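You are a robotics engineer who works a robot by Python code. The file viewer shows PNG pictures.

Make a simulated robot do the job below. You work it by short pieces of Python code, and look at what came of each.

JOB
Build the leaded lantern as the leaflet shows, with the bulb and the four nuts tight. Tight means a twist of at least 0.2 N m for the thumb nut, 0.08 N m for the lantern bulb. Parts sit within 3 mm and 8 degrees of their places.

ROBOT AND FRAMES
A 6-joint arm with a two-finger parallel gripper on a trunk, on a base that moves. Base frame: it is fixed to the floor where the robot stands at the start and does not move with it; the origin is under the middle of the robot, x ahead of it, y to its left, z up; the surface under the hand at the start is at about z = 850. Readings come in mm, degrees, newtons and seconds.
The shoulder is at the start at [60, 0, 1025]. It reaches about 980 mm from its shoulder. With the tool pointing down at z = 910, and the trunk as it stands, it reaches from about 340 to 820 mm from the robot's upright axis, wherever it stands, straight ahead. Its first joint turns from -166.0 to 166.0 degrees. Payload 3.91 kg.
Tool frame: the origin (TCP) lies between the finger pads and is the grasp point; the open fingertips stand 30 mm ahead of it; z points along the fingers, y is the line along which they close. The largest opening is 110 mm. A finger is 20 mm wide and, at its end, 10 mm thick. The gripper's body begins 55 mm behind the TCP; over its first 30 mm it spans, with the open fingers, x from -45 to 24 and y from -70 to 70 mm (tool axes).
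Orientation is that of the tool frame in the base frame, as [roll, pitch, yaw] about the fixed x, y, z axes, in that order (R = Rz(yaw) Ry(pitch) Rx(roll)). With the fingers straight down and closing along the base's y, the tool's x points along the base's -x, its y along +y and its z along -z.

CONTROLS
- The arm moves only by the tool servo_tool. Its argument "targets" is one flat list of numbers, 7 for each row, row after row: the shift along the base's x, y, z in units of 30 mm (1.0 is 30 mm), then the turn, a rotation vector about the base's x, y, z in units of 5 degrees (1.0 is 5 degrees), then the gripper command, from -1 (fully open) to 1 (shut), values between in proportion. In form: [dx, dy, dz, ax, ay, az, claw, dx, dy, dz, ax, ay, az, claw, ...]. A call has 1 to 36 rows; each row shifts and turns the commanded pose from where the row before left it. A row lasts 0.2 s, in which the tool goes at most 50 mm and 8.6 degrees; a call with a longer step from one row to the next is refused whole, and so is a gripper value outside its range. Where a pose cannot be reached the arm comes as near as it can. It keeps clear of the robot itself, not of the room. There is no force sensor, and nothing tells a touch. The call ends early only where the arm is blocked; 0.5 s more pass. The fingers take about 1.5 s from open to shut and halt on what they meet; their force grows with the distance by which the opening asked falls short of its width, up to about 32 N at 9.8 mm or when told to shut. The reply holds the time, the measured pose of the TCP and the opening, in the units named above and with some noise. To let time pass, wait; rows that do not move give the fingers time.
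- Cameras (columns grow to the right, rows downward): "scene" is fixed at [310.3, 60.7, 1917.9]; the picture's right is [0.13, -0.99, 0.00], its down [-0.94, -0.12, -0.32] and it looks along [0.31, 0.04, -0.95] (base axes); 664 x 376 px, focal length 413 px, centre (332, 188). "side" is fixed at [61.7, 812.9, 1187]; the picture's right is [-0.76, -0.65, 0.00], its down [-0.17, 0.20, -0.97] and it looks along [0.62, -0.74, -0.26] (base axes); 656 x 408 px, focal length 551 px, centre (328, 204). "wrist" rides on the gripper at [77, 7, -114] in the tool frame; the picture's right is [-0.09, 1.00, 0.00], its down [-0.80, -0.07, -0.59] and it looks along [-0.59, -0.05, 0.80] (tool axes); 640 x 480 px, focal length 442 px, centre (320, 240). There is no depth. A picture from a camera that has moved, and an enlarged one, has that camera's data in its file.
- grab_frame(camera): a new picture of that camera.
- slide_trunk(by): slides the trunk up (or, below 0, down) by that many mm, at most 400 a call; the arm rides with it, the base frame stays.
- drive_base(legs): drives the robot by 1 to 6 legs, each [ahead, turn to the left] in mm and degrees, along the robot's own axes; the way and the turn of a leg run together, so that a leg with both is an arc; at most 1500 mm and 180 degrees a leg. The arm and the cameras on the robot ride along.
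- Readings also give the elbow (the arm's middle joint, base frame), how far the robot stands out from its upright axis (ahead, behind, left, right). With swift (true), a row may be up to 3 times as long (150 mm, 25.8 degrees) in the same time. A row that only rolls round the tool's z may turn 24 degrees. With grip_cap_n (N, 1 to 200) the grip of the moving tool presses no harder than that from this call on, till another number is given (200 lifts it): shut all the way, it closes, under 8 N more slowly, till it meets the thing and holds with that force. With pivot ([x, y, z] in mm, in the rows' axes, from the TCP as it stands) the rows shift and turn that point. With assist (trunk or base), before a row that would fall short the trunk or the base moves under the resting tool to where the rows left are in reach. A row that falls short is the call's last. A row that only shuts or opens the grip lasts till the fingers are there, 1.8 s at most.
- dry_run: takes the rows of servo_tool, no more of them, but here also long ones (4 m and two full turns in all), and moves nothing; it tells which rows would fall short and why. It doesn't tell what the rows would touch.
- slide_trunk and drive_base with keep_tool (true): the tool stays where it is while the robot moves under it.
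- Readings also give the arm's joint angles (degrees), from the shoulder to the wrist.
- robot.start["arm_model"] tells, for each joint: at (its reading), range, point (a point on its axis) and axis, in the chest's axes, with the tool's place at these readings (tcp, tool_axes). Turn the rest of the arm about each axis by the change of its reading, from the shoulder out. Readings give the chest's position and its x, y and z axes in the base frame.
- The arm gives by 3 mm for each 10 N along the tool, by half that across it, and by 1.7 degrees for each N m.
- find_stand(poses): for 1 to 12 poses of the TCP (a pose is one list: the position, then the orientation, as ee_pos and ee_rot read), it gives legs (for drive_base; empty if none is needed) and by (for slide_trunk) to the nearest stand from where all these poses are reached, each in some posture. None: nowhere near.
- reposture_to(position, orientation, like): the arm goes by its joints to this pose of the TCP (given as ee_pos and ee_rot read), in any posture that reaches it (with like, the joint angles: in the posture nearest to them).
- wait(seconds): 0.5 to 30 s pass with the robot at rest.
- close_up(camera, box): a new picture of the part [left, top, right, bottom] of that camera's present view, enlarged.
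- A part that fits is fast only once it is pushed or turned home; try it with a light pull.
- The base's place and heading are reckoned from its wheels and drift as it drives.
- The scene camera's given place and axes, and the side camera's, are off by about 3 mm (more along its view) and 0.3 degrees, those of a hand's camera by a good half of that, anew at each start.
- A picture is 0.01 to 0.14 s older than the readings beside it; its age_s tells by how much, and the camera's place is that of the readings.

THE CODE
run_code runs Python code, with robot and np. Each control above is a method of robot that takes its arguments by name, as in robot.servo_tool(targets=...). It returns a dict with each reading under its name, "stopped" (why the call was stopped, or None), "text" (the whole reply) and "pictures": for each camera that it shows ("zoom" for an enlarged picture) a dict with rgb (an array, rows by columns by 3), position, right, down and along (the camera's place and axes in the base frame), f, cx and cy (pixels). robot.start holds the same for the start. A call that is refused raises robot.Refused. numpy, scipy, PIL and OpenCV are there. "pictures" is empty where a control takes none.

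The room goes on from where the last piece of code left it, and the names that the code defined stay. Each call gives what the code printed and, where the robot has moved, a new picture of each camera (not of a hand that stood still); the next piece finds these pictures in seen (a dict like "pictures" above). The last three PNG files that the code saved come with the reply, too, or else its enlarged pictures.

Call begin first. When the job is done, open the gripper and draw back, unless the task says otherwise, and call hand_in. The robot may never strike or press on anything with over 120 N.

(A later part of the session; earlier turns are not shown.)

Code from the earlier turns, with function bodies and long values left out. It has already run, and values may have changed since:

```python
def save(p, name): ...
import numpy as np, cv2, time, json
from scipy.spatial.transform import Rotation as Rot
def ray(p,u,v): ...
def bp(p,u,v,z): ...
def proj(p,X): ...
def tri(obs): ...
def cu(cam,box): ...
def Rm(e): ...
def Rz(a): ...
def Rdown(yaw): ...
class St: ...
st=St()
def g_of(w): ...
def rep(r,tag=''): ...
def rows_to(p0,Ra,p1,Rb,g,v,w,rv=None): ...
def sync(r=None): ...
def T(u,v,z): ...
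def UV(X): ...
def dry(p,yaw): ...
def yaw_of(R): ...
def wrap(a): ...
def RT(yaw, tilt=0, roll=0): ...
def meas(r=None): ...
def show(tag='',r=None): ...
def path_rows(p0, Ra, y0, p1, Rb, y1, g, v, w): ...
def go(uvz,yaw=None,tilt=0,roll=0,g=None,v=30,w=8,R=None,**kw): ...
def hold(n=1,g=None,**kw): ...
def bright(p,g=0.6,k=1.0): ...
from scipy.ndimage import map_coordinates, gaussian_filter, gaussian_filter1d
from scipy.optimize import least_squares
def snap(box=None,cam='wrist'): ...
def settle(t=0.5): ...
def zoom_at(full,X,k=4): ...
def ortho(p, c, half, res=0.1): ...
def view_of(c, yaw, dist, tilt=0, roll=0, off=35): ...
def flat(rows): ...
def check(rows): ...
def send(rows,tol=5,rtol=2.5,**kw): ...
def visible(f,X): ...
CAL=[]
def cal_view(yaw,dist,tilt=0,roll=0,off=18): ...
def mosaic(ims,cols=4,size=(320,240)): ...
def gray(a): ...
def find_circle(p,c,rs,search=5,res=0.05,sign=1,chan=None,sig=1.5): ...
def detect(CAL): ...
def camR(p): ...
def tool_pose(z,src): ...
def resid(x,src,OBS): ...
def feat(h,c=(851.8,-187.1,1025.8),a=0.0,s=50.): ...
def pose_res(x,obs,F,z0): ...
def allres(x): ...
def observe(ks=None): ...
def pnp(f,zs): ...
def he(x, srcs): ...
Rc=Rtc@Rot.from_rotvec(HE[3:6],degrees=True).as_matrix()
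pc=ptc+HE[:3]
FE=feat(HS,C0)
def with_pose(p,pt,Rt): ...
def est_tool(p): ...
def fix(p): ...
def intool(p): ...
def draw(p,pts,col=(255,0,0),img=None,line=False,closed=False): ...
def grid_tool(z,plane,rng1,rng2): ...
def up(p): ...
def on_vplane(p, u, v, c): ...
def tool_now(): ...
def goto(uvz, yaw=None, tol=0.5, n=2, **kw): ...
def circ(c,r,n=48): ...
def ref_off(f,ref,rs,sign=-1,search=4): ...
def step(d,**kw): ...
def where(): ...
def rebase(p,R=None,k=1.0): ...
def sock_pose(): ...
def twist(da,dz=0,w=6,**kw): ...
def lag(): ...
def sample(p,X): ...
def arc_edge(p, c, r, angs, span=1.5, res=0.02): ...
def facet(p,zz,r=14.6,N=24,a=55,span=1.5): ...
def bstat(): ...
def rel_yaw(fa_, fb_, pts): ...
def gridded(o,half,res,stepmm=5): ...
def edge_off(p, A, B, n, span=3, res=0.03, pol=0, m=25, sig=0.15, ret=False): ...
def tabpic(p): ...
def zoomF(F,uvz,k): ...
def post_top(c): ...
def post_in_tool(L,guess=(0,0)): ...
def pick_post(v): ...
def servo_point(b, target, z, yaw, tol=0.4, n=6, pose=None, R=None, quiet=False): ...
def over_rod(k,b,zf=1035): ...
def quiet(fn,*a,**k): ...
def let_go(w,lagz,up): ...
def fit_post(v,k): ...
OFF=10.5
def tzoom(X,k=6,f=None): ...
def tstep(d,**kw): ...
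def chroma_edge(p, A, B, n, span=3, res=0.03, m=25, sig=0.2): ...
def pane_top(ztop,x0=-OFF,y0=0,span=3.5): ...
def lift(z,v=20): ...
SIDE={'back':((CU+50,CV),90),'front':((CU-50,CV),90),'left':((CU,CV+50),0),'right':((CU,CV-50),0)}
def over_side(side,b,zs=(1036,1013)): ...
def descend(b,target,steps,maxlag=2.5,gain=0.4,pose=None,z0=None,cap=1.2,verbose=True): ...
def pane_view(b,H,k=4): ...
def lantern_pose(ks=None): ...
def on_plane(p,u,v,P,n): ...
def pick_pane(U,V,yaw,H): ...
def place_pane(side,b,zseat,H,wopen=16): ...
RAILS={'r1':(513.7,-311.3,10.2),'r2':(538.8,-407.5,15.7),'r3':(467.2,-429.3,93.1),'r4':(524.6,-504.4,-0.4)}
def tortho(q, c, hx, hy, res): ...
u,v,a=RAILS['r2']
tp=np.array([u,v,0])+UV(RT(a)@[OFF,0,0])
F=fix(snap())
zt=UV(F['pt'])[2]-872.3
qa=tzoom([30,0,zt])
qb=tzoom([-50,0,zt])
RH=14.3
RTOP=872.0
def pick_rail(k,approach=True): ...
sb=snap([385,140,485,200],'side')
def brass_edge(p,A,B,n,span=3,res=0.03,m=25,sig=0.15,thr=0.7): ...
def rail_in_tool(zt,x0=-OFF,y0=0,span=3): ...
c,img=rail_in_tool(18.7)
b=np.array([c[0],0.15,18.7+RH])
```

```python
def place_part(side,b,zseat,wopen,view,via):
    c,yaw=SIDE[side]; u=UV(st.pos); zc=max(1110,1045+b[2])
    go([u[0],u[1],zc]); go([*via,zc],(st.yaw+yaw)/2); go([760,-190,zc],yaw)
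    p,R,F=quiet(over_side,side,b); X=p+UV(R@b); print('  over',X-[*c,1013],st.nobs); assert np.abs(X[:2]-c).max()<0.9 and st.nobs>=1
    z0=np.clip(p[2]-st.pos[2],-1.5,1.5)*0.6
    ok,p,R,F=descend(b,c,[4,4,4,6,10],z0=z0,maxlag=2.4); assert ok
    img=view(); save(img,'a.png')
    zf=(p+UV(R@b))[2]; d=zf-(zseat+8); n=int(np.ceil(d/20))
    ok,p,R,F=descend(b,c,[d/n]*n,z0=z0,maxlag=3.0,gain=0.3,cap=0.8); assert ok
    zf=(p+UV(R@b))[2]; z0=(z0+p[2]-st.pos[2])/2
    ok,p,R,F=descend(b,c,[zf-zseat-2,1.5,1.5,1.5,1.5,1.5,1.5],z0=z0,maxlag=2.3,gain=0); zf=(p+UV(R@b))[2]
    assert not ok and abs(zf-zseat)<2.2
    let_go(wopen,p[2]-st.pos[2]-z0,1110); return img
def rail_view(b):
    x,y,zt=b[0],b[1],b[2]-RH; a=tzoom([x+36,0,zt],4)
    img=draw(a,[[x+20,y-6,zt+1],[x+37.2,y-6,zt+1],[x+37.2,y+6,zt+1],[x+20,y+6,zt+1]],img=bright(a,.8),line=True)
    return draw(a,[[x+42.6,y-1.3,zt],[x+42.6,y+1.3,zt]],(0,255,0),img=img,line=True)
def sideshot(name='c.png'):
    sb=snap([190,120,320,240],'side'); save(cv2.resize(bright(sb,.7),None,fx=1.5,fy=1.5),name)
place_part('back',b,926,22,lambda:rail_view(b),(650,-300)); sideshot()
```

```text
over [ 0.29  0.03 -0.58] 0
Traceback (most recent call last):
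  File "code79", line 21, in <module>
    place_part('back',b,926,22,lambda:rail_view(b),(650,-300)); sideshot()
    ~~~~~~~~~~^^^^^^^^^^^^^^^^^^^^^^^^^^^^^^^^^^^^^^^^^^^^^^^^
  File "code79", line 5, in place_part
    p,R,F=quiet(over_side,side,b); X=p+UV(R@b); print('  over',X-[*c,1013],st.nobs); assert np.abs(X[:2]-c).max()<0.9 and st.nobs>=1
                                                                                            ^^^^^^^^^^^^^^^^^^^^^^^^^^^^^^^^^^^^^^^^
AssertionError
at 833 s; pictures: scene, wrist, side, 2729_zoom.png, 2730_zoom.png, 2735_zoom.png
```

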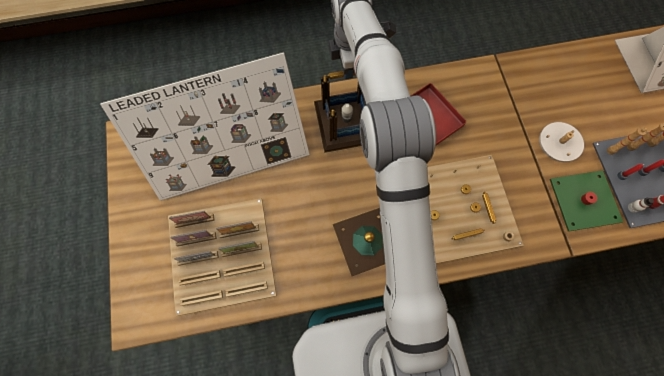

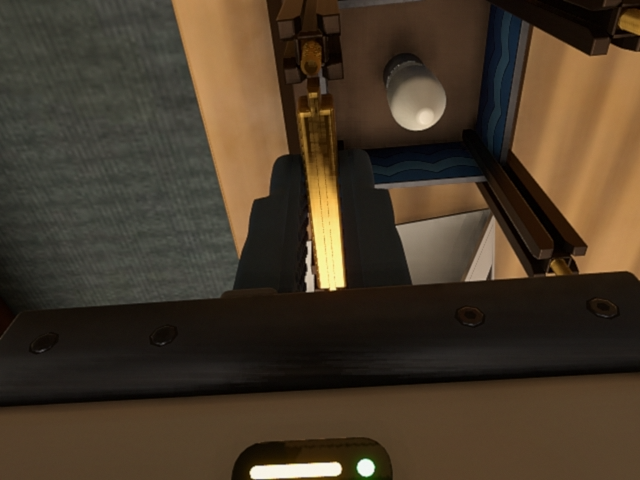

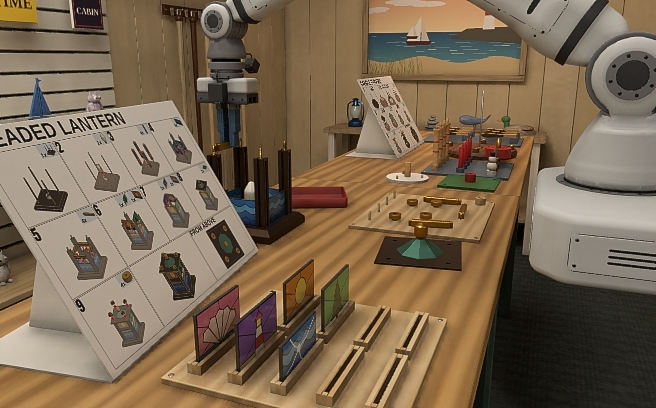

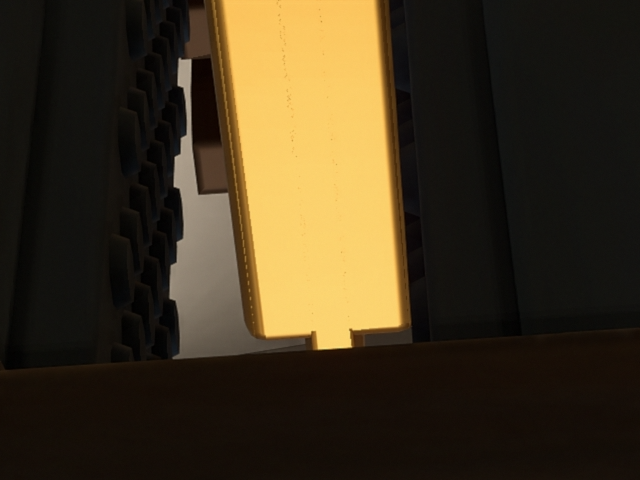

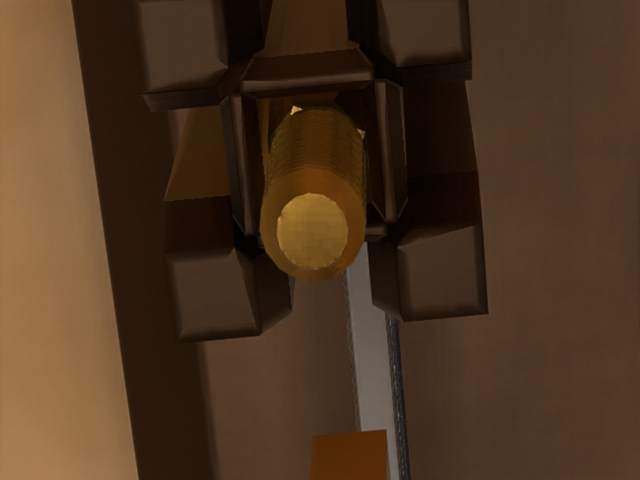

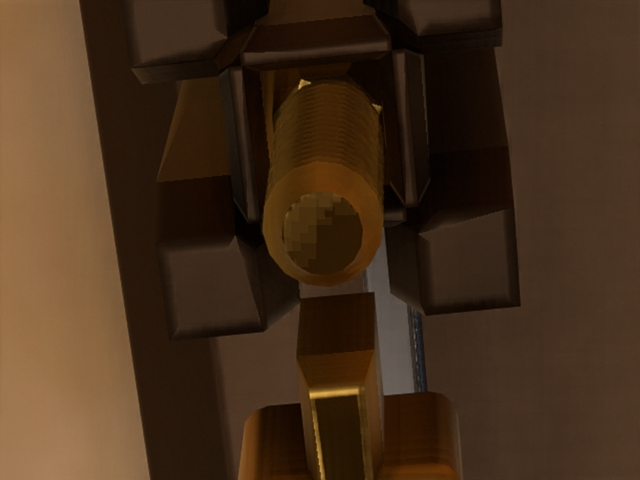

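```python
def find_ring(p,c,rs,search=2.5,res=0.05,sig=1.5,sat=0.012):
    half=max(rs)+search+1; o=ortho(p,c,half,res); L=np.log(o.astype(np.float32)+15)
    A=0;B=0;M=0
    for g in (L[...,0],L[...,1],(L[...,0]-L[...,1])*1.5):
        g=gaussian_filter(g,sig); gy,gx=np.gradient(g); A=A+gx*gx-gy*gy; B=B+2*gx*gy; M=M+gx*gx+gy*gy
    s=np.minimum(np.sqrt(M)/sat,1)/(M+1e-12); A=(A*s).astype(np.float32); B=(B*s).astype(np.float32); n=A.shape[0]; best=None
    for r in rs:
        R=r/res; k=int(R+3); yy,xx=np.mgrid[-k:k+1,-k:k+1]; d=np.hypot(xx,yy)+1e-9; w=np.exp(-(d-R)**2/2); w/=w.sum()
        sc=cv2.filter2D(A,-1,(w*(xx*xx-yy*yy)/d**2).astype(np.float32))+cv2.filter2D(B,-1,(w*2*xx*yy/d**2).astype(np.float32))
        sc=gaussian_filter(sc,0.8)
        a=int(n/2-search/res); sub=sc[a:n-a,a:n-a]; i,j=np.unravel_index(sub.argmax(),sub.shape)
        if best is None or sub[i,j]>best[0]: best=(sub[i,j],r,i+a,j+a)
    sc,r,i,j=best; X=np.array([c[0]-(i-(n-1)/2)*res,c[1]-(j-(n-1)/2)*res,c[2]])
    vis=o.copy(); cv2.circle(vis,(int(j),int(i)),int(r/res),(255,0,0),1)
    return X,r,sc,vis
out=[]
for f,zs in CAL[3:12]:
    for k,z in zs.items():
        if k!='S':
            X,r,sc,vis=find_ring(z,FE[k],[1.97,2.03],search=4); X2,r2,sc2,_=find_circle(z,FE[k],[1.95,2.0,2.05],search=4); out.append((round(float(sc),2),round(float(sc2)*50,2),round(float(np.linalg.norm(X-X2)),2)))
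print(out)
def lantern_pose(ks=None):
    settle(); f=snap(); F=fix(f)
    zs={k:with_pose(zoom_at(F,T(*X),6),F['pt'],F['Rt']) for k,X in FE.items() if (ks is None or k in ks) and 8<proj(F,T(*X))[0]<632 and 8<proj(F,T(*X))[1]<275 and (T(*X)-F['position'])@F['along']>45}
    obs=[]
    for k,z in zs.items():
        X,r,sc,vis=find_ring(z,FE[k],[1.97,2.03],search=2.5)
        if sc>0.62: obs.append((0,k,z,proj(z,T(*X)),sc,r))
    def res(x): return np.r_[pose_res(x,obs,FE,F)/0.04,x[:3]/0.5,x[3:]/0.08]
    s=least_squares(res,np.zeros(6),loss='soft_l1',f_scale=2)
    R=Rot.from_rotvec(s.x[3:6],degrees=True).as_matrix()@camR(F); p=F['position']+s.x[:3]
    Rt=R@Rc.T; pt=p-Rt@pc; st.nobs=len(obs)
    print('  pnp',[(o[1],round(float(o[4]),2)) for o in obs],'res %.2f'%(np.abs(s.fun[:-6]*0.04).max() if obs else -1),'true',UV(pt),'read',UV(F['pt']),'true-cmd',UV(pt-st.pos),UV(Rot.from_matrix(Rt@st.R.T).as_rotvec(degrees=True)))
    return UV(pt),Rt,with_pose(f,pt,Rt)
p,R,F=servo_point(b,SIDE['back'][0],1013,90,tol=0.45)
```

```text
[(0.99, 1.0, 0.04), (0.98, 1.0, 0.04), (0.99, 1.0, 0.04), (0.99, 1.0, 0.04), (0.96, 0.97, 0.04), (0.86, 0.6, 0.08), (0.97, 0.99, 0.08), (0.98, 1.0, 0.04), (0.99, 1.0, 0.04), (0.98, 1.0, 0.04), (0.99, 1.0, 0.04), (0.98, 0.99, 0.04), (0.95, 0.98, 0.04), (0.97, 0.79, 0.13), (0.98, 1.0, 0.04), (0.97, 0.99, 0.04), (0.78, 0.4, 0.15), (0.96, 0.94, 0.08), (0.98, 1.0, 0.04), (0.99, 1.0, 0.04), (0.99, 1.0, 0.04), (0.99, 1.0, 0.04), (0.99, 1.0, 0.04), (0.98, 0.99, 0.04), (0.98, 1.0, 0.04), (0.98, 0.99, 0.04), (0.98, 0.99, 0.04), (0.91, 0.51, 0.15), (0.94, 0.93, 0.04), (0.98, 0.99, 0.04), (0.89, 0.56, 0.18), (0.9, 0.53, 5.13), (0.99, 1.0, 0.04)]
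  pnp [('FR', 0.78)] res 0.00 true [ 901.24 -197.74 1045.46] read [ 901.24 -197.92 1045.41] true-cmd [ 0.16  0.16 -0.54] [ 0.11 -0.15 -0.32]
   point [ 901.22 -189.17 1012.48] err [ 0.29  0.22 -0.52]
at 834 s; pictures: scene, wrist, side, 2739_zoom.png
```

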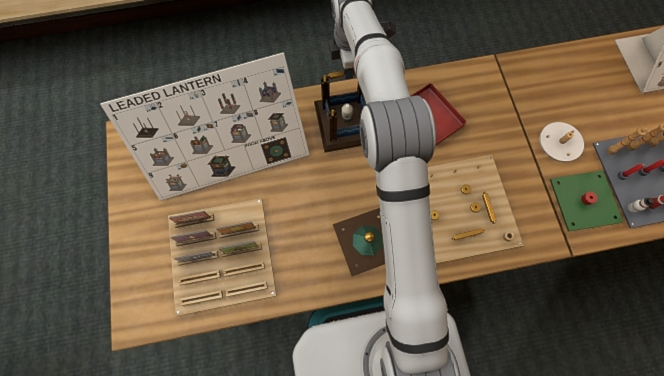

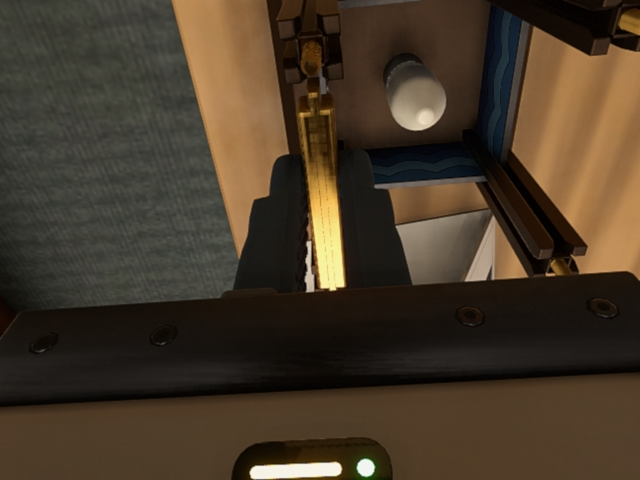

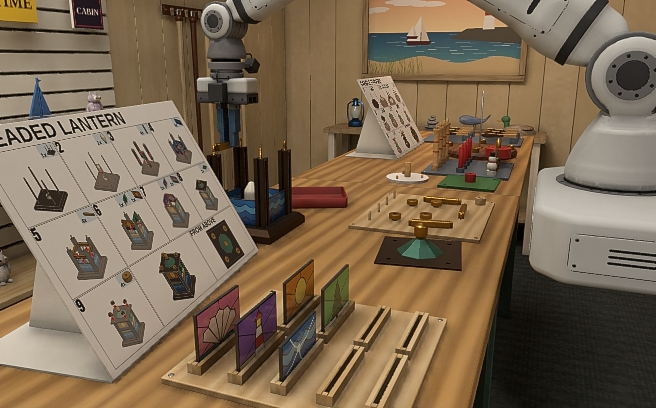

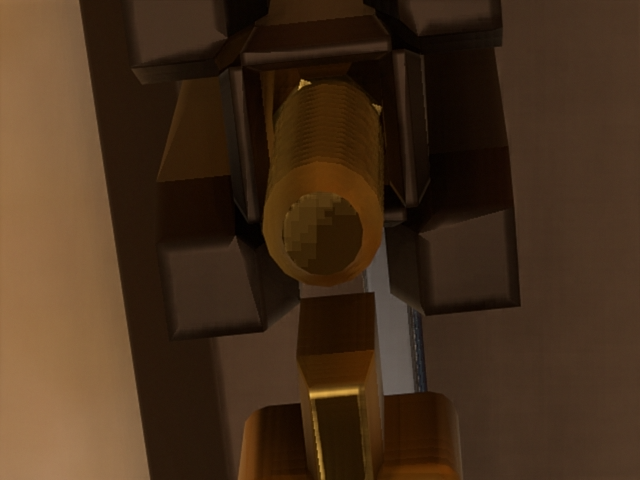

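```python
def insert_part(side,b,zseat,wopen,view,p,R):
    c,yaw=SIDE[side]
    z0=np.clip(p[2]-st.pos[2],-1.5,1.5)*0.6
    ok,p,R,F=descend(b,c,[4,4,4,6,10],z0=z0,maxlag=2.4); assert ok
    img=view(); save(img,'a.png')
    zf=(p+UV(R@b))[2]; d=zf-(zseat+8); n=int(np.ceil(d/20))
    ok,p,R,F=descend(b,c,[d/n]*n,z0=z0,maxlag=3.0,gain=0.3,cap=0.8); assert ok
    zf=(p+UV(R@b))[2]; z0=(z0+p[2]-st.pos[2])/2
    ok,p,R,F=descend(b,c,[zf-zseat-2,1.5,1.5,1.5,1.5,1.5,1.5],z0=z0,maxlag=2.3,gain=0); zf=(p+UV(R@b))[2]
    assert not ok and abs(zf-zseat)<2.2
    let_go(wopen,p[2]-st.pos[2]-z0,1110); return img
def place_part(side,b,zseat,wopen,view,via):
    c,yaw=SIDE[side]; u=UV(st.pos); zc=max(1110,1045+b[2])
    go([u[0],u[1],zc]); go([*via,zc],(st.yaw+yaw)/2); go([760,-190,zc],yaw)
    p,R,F=quiet(over_side,side,b); X=p+UV(R@b); print('  over',X-[*c,1013],st.nobs); assert np.abs(X[:2]-c).max()<0.9 and st.nobs>=1
    return insert_part(side,b,zseat,wopen,view,p,R)
insert_part('back',b,926,22,lambda:rail_view(b),p,R); sideshot()
```

```text
z 1009.0 err [-0.24 -0.02] lag 0.3 true-cmd [-0.36 -0.01] rot [-0.02 -0.13 -0.3 ] 1
   z 1005.5 err [0.23 0.44] lag 0.8 true-cmd [0.16 0.44] rot [-0.   -0.06 -0.25] 1
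   z 1002.5 err [ 0.99 -0.89] lag 1.8 true-cmd [ 0.88 -0.69] rot [-0.04 -0.13 -0.22] 1
   z 995.5 err [ 0.9  -0.73] lag 0.8 true-cmd [ 1.23 -0.89] rot [-0.04 -0.05 -0.27] 1
   z 984.7 err [-0.29  0.75] lag 0.0 true-cmd [0.32 0.33] rot [-0.08 -0.18 -0.32] 1
   z 968.8 err [ 0.51 -0.48] lag 1.0 true-cmd [ 1.12 -0.66] rot [-0.1  -0.16 -0.32] 1
   z 951.3 err [ 0.27 -0.23] lag 0.4 true-cmd [ 1.04 -0.56] rot [-0.09 -0.16 -0.37] 1
   z 933.3 err [ 0.23 -0.3 ] lag -0.6 true-cmd [ 0.98 -0.66] rot [-0.04 -0.2  -0.31] 1
   z 929.4 err [-0.01 -0.48] lag 1.1 true-cmd [ 0.76 -0.83] rot [-0.07 -0.17 -0.32] 1
   z 927.9 err [ 0.21 -0.48] lag 1.1 true-cmd [ 0.98 -0.83] rot [-0.05 -0.16 -0.36] 1
   z 925.9 err [-0.11 -0.21] lag 0.6 true-cmd [ 0.65 -0.54] rot [-0.11 -0.16 -0.37] 1
   z 925.8 err [ 0.13 -0.26] lag 2.0 true-cmd [ 0.87 -0.55] rot [-0.17 -0.19 -0.37] 1
   z 925.8 err [ 0.34 -0.13] lag 3.5 true-cmd [ 1.12 -0.46] rot [-0.1  -0.15 -0.31] 1
   resistance
at 857 s; pictures: scene, wrist, side, a.png, c.png
```

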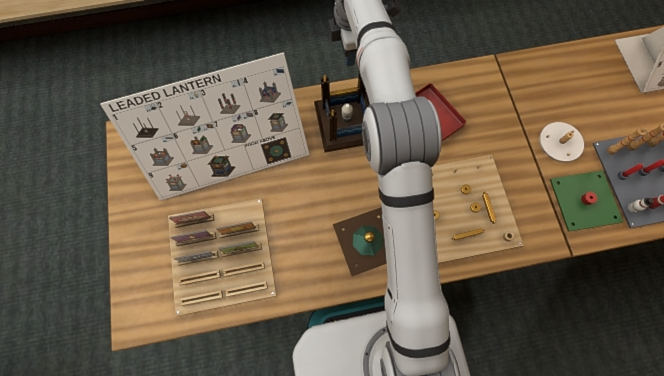

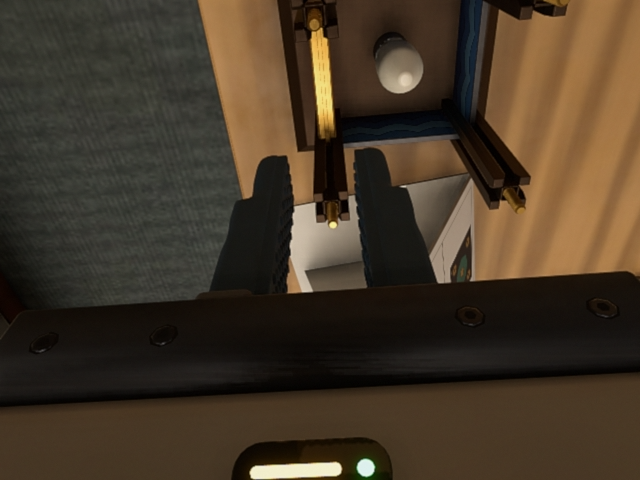

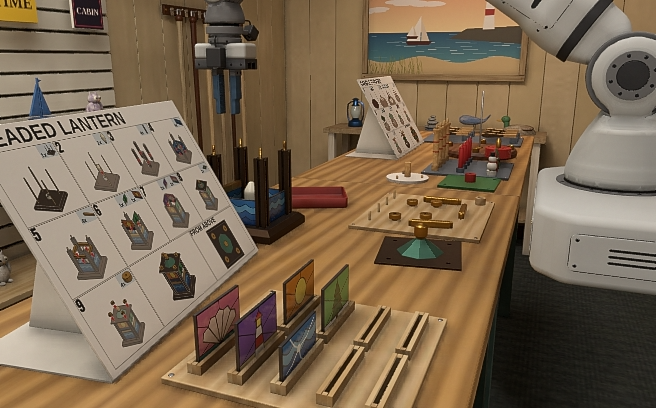

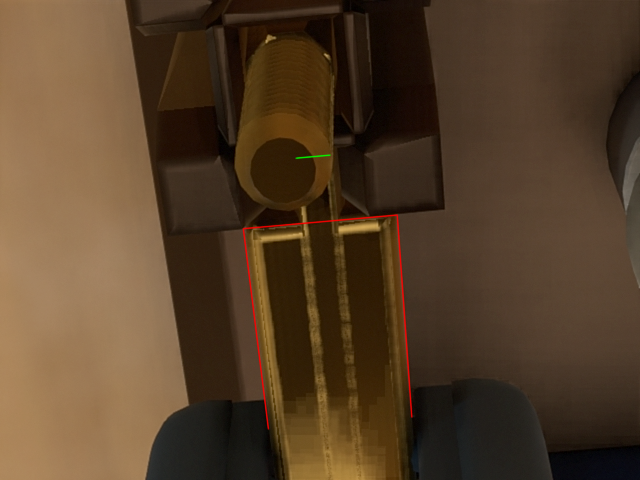

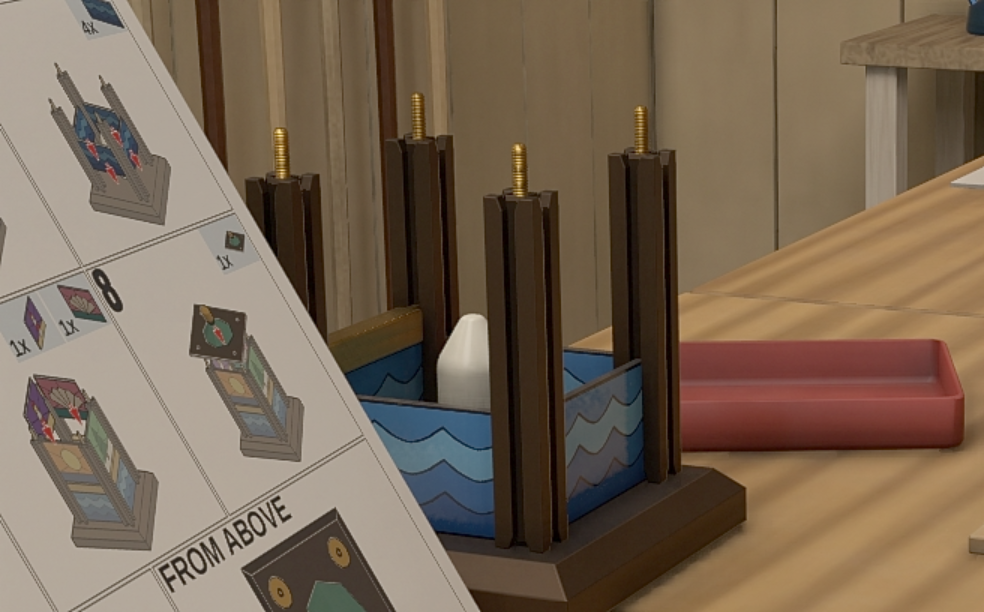

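```python
b,img=pick_rail('r1'); print(b); save(img,'a.png')
```

```text
rail in tool -11.71 2.55 43.8 width 11.72 g [2.15 1.99 1.25]
  rail in tool -10.32 -0.19 18.8 width 11.77 g [1.85 1.79 1.45]
  width 11.1
  rail in tool -10.36 0.18 18.7 width 11.90 g [2.78 2.37 1.61]
[-10.36   0.1   33.03]
at 872 s; pictures: scene, wrist, side, a.png
```

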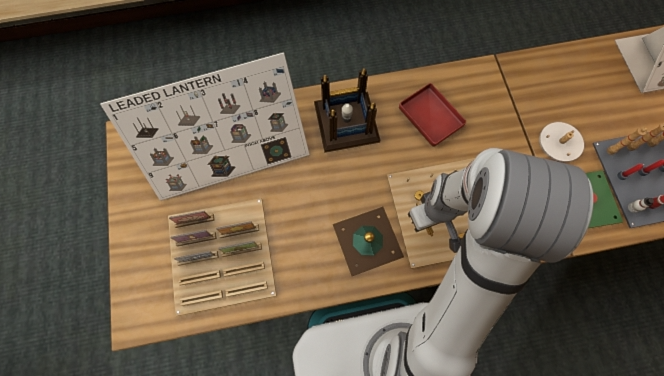

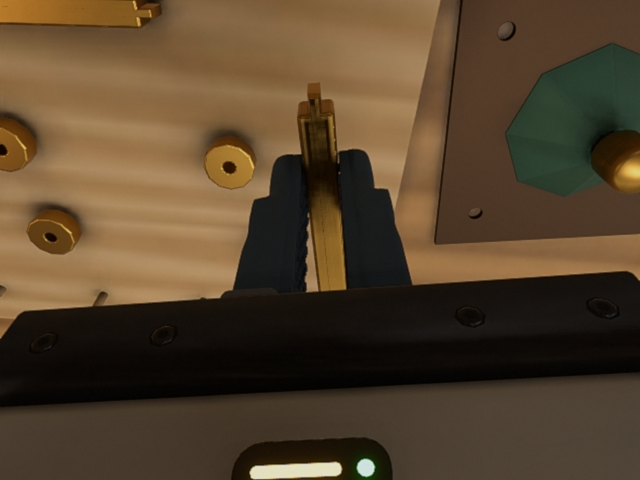

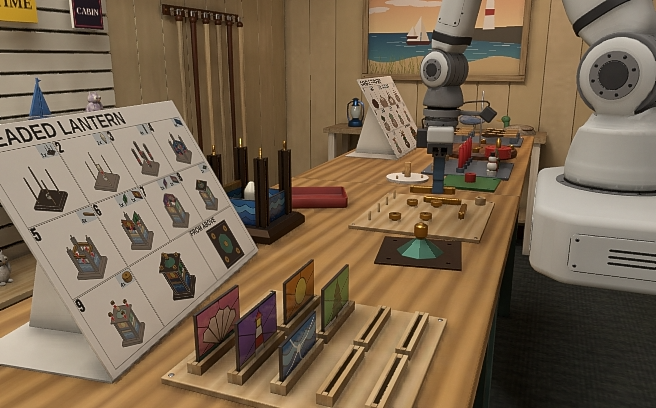

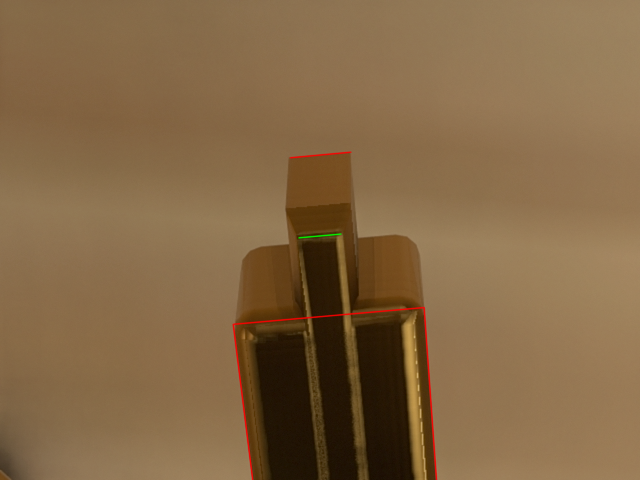

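```python
place_part('left',b,926,22,lambda:rail_view(b),(650,-280)); sideshot()
b,img=pick_rail('r4'); print(b); save(img,'b.png')
```

```text
over [-0.19 -0.38  0.17] 1
   z 1008.1 err [-0.19 -0.41] lag -1.0 true-cmd [ 0.64 -1.33] rot [-0.03 -0.08  0.01] 1
   z 1005.0 err [0.   1.05] lag -0.2 true-cmd [ 0.93 -0.03] rot [-0.05  0.1   0.04] 1
   z 1001.1 err [0.53 0.79] lag -0.1 true-cmd [1.22 0.24] rot [-0.21 -0.31 -0.05] 1
   z 995.4 err [-0.22 -0.4 ] lag 0.2 true-cmd [ 0.68 -0.62] rot [-0.23 -0.32 -0.06] 1
   z 984.9 err [-0.47  0.05] lag -0.3 true-cmd [ 0.38 -0.19] rot [-0.2  -0.41 -0.02] 1
   z 968.5 err [-0.76  0.73] lag 0.4 true-cmd [0.17 0.43] rot [-0.11 -0.    0.02] 1
   z 950.7 err [-0.1 -0. ] lag -0.6 true-cmd [ 0.51 -0.03] rot [-0.2  -0.17  0.  ] 1
   z 934.5 err [-0.3   0.58] lag 0.3 true-cmd [0.41 0.56] rot [-0.21  0.01 -0.01] 1
   z 927.4 err [0.21 0.26] lag -0.5 true-cmd [0.96 0.31] rot [-0.34  0.08  0.04] 1
   z 926.4 err [0.17 0.51] lag 0.0 true-cmd [0.85 0.56] rot [-0.31 -0.05 -0.05] 1
   z 925.6 err [0.19 0.74] lag 0.7 true-cmd [0.86 0.73] rot [-0.24 -0.06  0.04] 1
   z 925.5 err [-0.12  0.78] lag 2.2 true-cmd [0.55 0.78] rot [-0.24 -0.06 -0.02] 1
   z 925.5 err [-0.29  0.71] lag 3.7 true-cmd [0.34 0.76] rot [-0.3  -0.13 -0.05] 1
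   resistance
  rail in tool -10.72 -1.09 42.7 width 11.81 g [2.42 1.99 1.35]
  rail in tool -9.30 0.43 18.2 width 11.71 g [2.02 1.76 1.38]
  rail in tool -10.59 0.15 18.1 width 11.74 g [2.1  1.83 1.48]
  width 11.2
  rail in tool -10.69 0.20 18.0 width 11.81 g [2.79 2.28 1.63]
[-10.69   0.1   32.26]
at 927 s; pictures: scene, wrist, side, a.png, c.png, b.png
```

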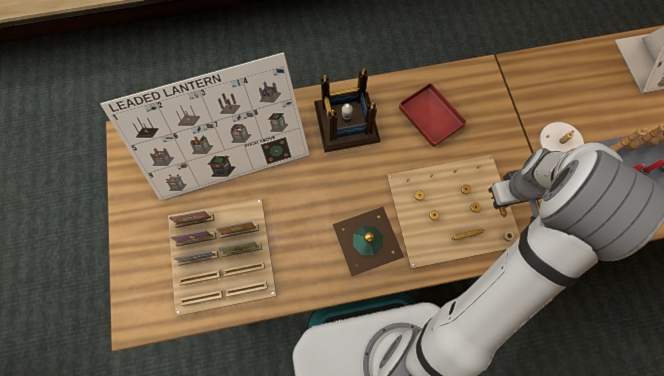

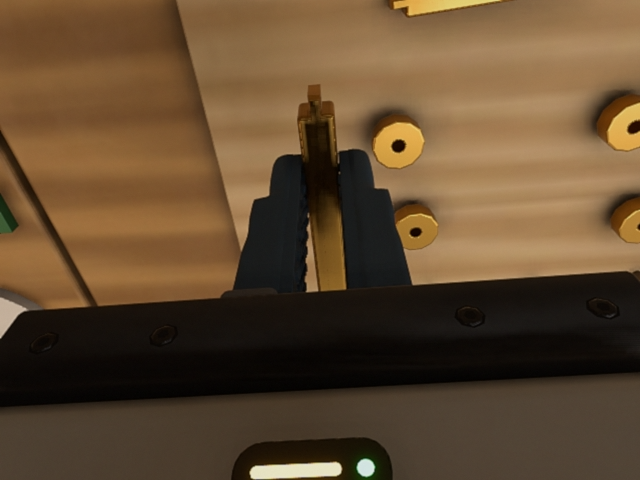

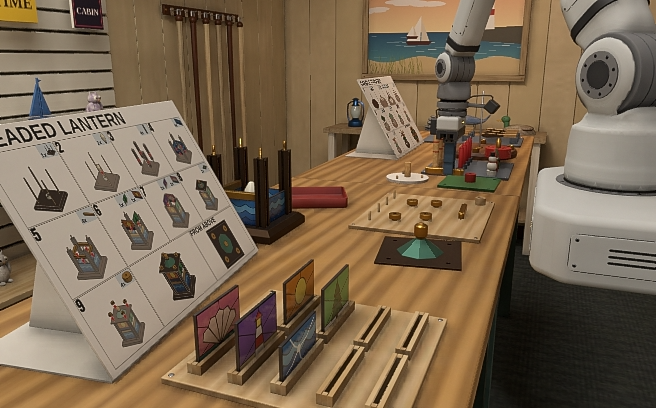

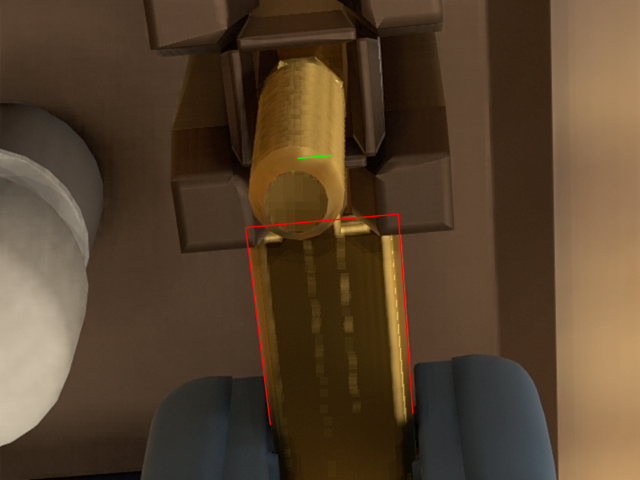

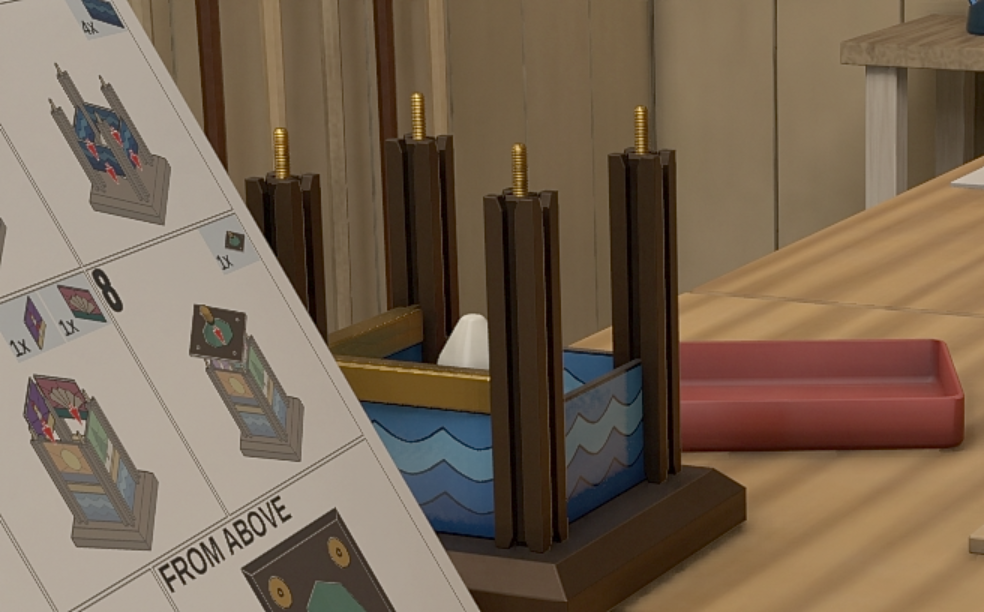

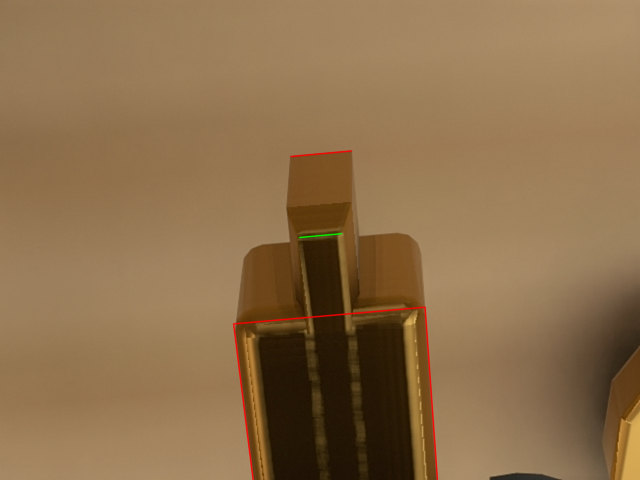

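```python
place_part('right',b,926,22,lambda:rail_view(b),(650,-350)); sideshot()
b,img=pick_rail('r3'); print(b); save(img,'b.png')
```

```text
over [-0.13 -0.37 -0.65] 1
   z 1008.1 err [-0.4  -0.64] lag -0.1 true-cmd [ 0.28 -1.19] rot [-0.06 -0.24 -0.01] 1
   z 1004.8 err [-0.49 -0.41] lag 0.5 true-cmd [ 0.1  -1.18] rot [-0.13 -0.13 -0.06] 1
   z 1000.0 err [ 0.32 -0.13] lag -0.2 true-cmd [ 0.81 -1.06] rot [-0.14  0.05 -0.02] 1
   z 994.4 err [-0.63  0.45] lag 0.2 true-cmd [-0.14 -0.45] rot [-0.19  0.04  0.02] 1
   z 982.8 err [1.04 0.61] lag -1.4 true-cmd [ 1.24 -0.3 ] rot [ 0.16 -0.03 -0.05] 1
   z 966.8 err [ 0.11 -0.38] lag -1.1 true-cmd [ 0.66 -0.99] rot [-0.01 -0.04  0.02] 1
   z 950.0 err [0.06 0.1 ] lag -1.7 true-cmd [ 0.55 -0.51] rot [-0.02 -0.13  0.06] 1
   z 935.2 err [-0.8 -0.6] lag -0.2 true-cmd [-0.24 -1.12] rot [-0.19 -0.    0.08] 1
   z 927.7 err [-0.83  0.12] lag -0.5 true-cmd [-0.43 -0.43] rot [-0.13 -0.3   0.07] 1
   z 925.3 err [0.19 0.13] lag -1.3 true-cmd [ 0.68 -0.37] rot [-0.22 -0.13  0.09] 1
   z 925.7 err [0.15 0.03] lag 0.5 true-cmd [ 0.66 -0.64] rot [ 0.08 -0.11  0.08] 1
   z 926.0 err [-0.64  0.12] lag 2.4 true-cmd [-0.15 -0.47] rot [-0.06 -0.14  0.08] 1
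   resistance
  rail in tool -11.26 -0.45 42.4 width 11.78 g [2.01 1.94 1.51]
  rail in tool -11.13 0.72 18.4 width 11.80 g [2.12 1.77 1.69]
  rail in tool -10.77 -0.15 17.6 width 11.74 g [2.05 1.75 1.74]
  width 11.4
  rail in tool -10.90 0.21 17.5 width 11.84 g [2.32 2.6  1.84]
[-10.9    0.1   31.83]
at 979 s; pictures: scene, wrist, side, a.png, c.png, b.png
```

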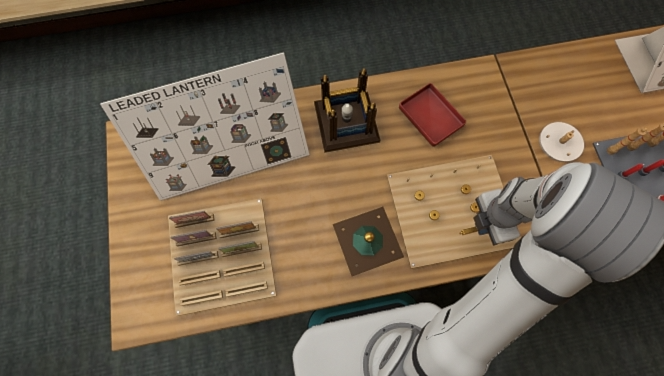

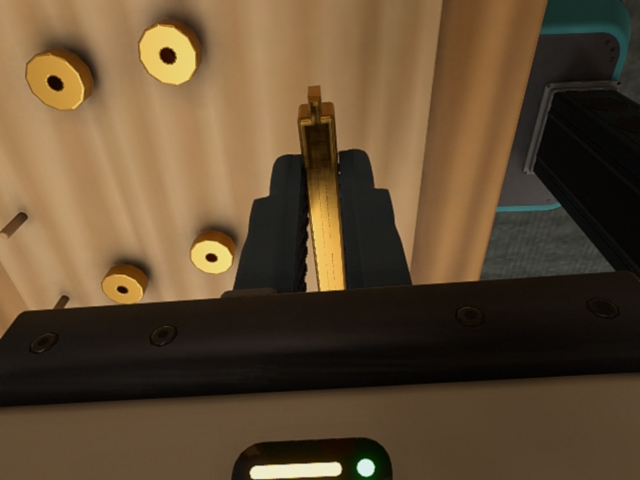

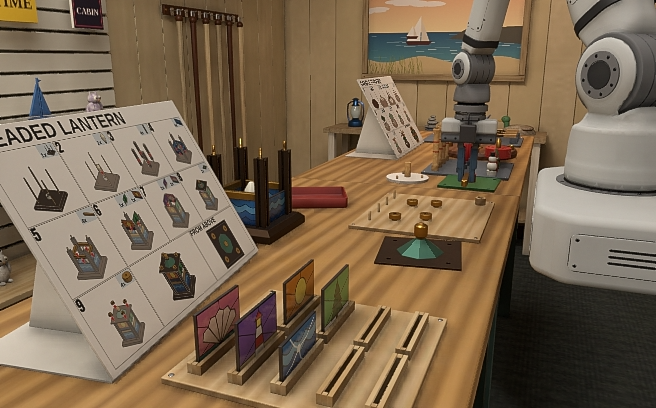

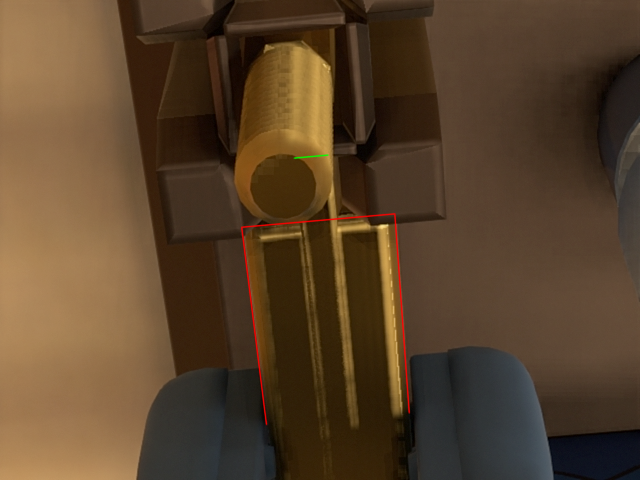

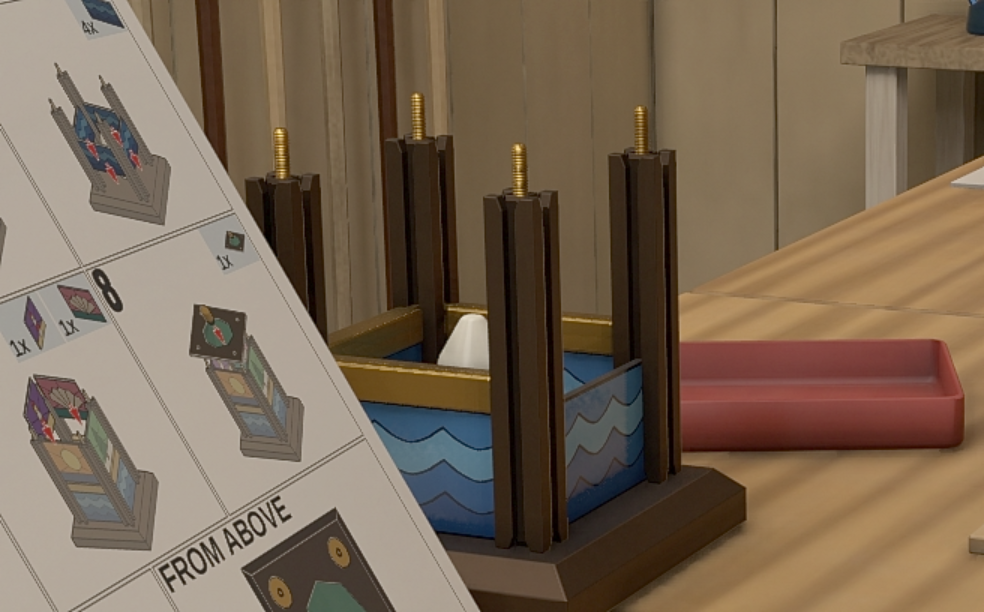

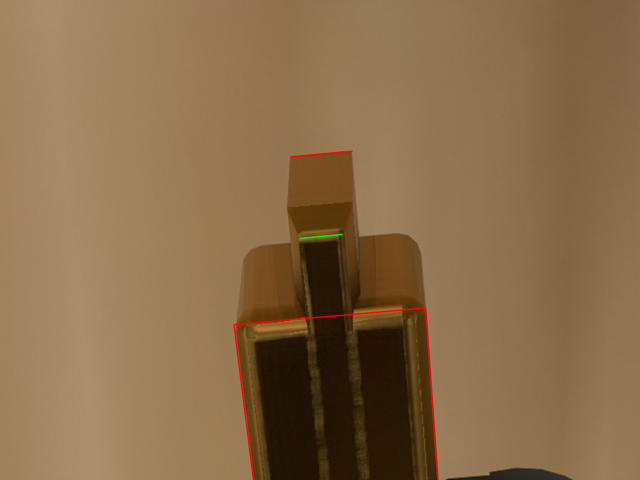

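```python
place_part('front',b,926,22,lambda:rail_view(b),(650,-350)); sideshot()
b,img=pick_pane(542.5,150.2,-90,66); print(b); save(img,'b.png')
```

```text
over [-0.26 -0.06 -0.73] 1
   z 1008.7 err [ 0.42 -0.63] lag 0.2 true-cmd [ 0.23 -0.58] rot [ 0.31  0.31 -0.33] 1
   z 1003.6 err [-0.44 -0.04] lag -0.8 true-cmd [-0.68 -0.22] rot [ 0.25 -0.12 -0.23] 1
   z 999.4 err [0.11 0.16] lag -1.0 true-cmd [-0.24  0.07] rot [ 0.1   0.01 -0.21] 1
   z 995.8 err [ 0.67 -0.72] lag 1.4 true-cmd [ 0.41 -0.79] rot [ 0.06  0.18 -0.23] 1
   z 985.1 err [-0.7  -0.15] lag 0.7 true-cmd [-0.66 -0.43] rot [-0.09  0.21 -0.15] 1
   z 966.7 err [ 0.5  -0.71] lag -0.7 true-cmd [ 0.61 -1.03] rot [ 0.01  0.35 -0.16] 1
   z 951.3 err [-0.95  0.28] lag 0.9 true-cmd [-0.77 -0.29] rot [ 0.07  0.17 -0.04] 1
   z 933.7 err [-0.13  0.54] lag 0.4 true-cmd [-0.19  0.  ] rot [ 0.01  0.26 -0.06] 1
   z 928.0 err [0.19 0.08] lag 0.2 true-cmd [ 0.12 -0.45] rot [-0.01  0.23 -0.08] 1
   z 926.8 err [-0.22  0.05] lag 0.5 true-cmd [-0.18 -0.48] rot [-0.02  0.42 -0.04] 1
   z 925.8 err [-0.1  -0.24] lag 1.0 true-cmd [-0.19 -0.76] rot [-0.01  0.21 -0.12] 1
   z 925.4 err [-0.19 -0.06] lag 2.1 true-cmd [-0.49 -0.69] rot [ 0.17 -0.18 -0.1 ] 1
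   z 925.3 err [0.32 0.1 ] lag 3.4 true-cmd [ 0.05 -0.55] rot [ 0.22 -0.11 -0.12] 1
   resistance
  pane in tool -9.65 0.54 44.8 world [543.04 150.04 923.85] g 0.99 0.79
  pane in tool -10.64 0.78 17.3 world [544.21 149.77 923.85] g 1.06 0.72
  pane in tool -10.64 0.81 17.3 world [544.19 149.78 923.85] g 1.07 0.74
  pane in tool -10.31 -0.27 16.5 world [544.3  150.38 923.85] g 1.05 0.77
  width 3.2
  b [-10.29   0.1   82.26] y 0.2699999999999989 g 0.7170119
[-10.29   0.1   82.26]
at 1040 s; pictures: scene, wrist, side, a.png, c.png, b.png
```

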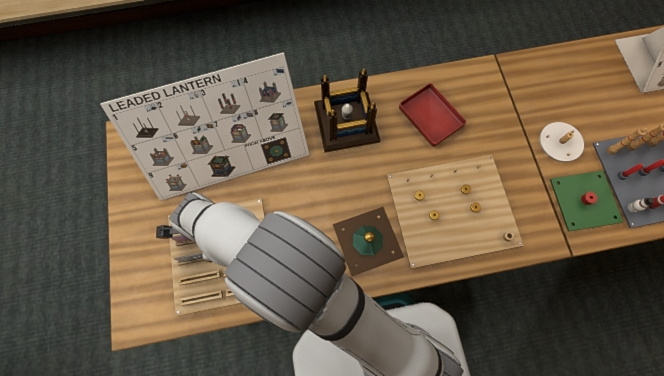

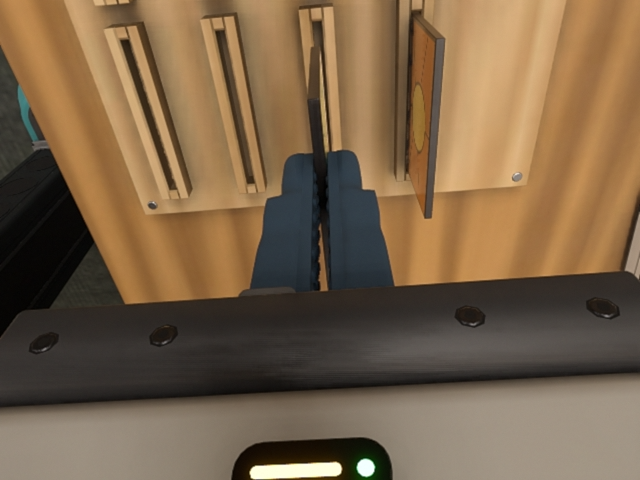

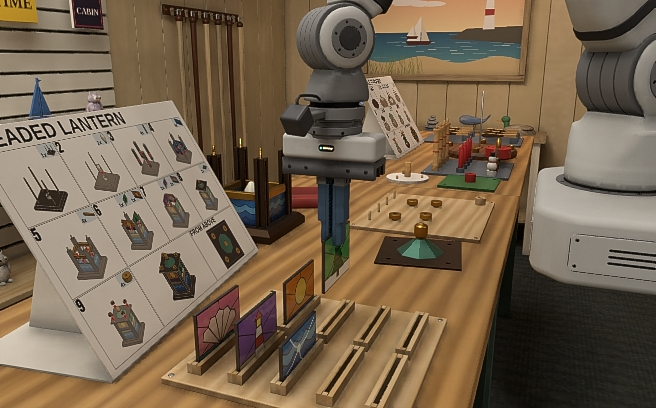

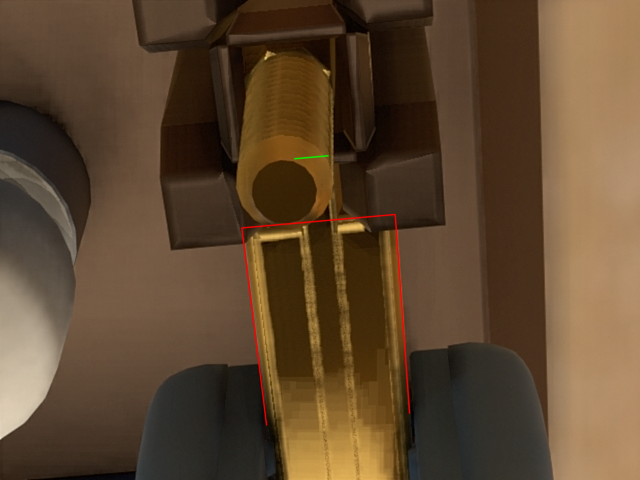

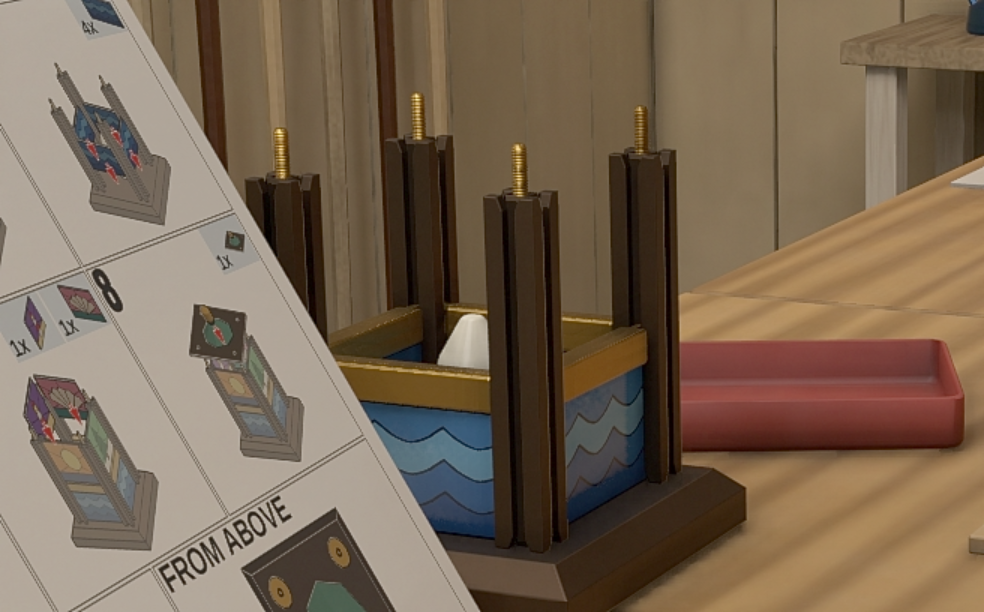

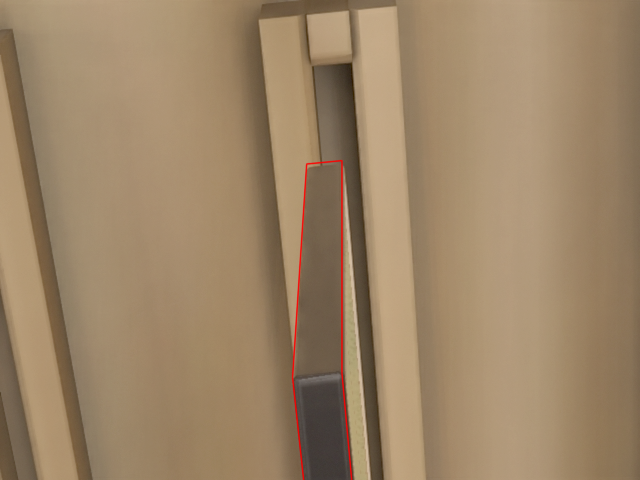

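```python
b[0]-=0.2
place_part('right',b,940,16,lambda:pane_view(b,66),(620,60)); sideshot()
b,img=pick_pane(592.7,150.2,90,66); print(b); save(img,'b.png')
```

```text
over [ 0.23 -0.19  0.21] 3
   z 1009.0 err [ 0.54 -1.11] lag -0.1 true-cmd [ 0.53 -1.28] rot [ 0.1  -0.01  0.18] 3
   z 1004.6 err [0.32 0.14] lag -0.6 true-cmd [ 0.49 -0.48] rot [ 0.1  -0.03  0.18] 3
   z 1001.0 err [0.54 0.14] lag -0.1 true-cmd [ 0.77 -0.45] rot [0.08 0.01 0.18] 3
   z 995.1 err [0.11 0.34] lag 0.0 true-cmd [ 0.56 -0.28] rot [0.09 0.01 0.2 ] 3
   z 985.5 err [-0.11  0.5 ] lag 0.4 true-cmd [ 0.33 -0.06] rot [0.05 0.01 0.2 ] 3
   z 966.4 err [ 0.37 -0.53] lag 0.1 true-cmd [ 0.9 -1. ] rot [0.1  0.06 0.21] 1
   z 947.6 err [ 0.01 -0.45] lag 0.0 true-cmd [ 0.44 -0.95] rot [ 0.01 -0.01  0.17] 1
   z 941.3 err [-0.16 -0.26] lag -0.7 true-cmd [ 0.24 -0.77] rot [ 0.02 -0.03  0.19] 1
   z 940.6 err [-0.27 -0.12] lag 0.1 true-cmd [ 0.17 -0.73] rot [0.09 0.01 0.16] 1
   z 940.1 err [-0.77  0.03] lag 1.1 true-cmd [-0.21 -0.56] rot [0.08 0.09 0.16] 1
   z 940.1 err [-0.79  0.03] lag 2.6 true-cmd [-0.24 -0.55] rot [0.07 0.08 0.16] 1
   resistance
  pane in tool -11.24 -0.15 46.7 world [592.74 149.92 923.8 ] g 0.72 1.22
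  pane in tool -10.31 0.27 15.9 world [592.78 149.35 923.83] g 0.81 1.21
  width 3.1
  b [-10.74   0.1   81.94] y 0.29999999999999893 g 1.2658399
[-10.74   0.1   81.94]
at 1083 s; pictures: scene, wrist, side, a.png, c.png, b.png
```

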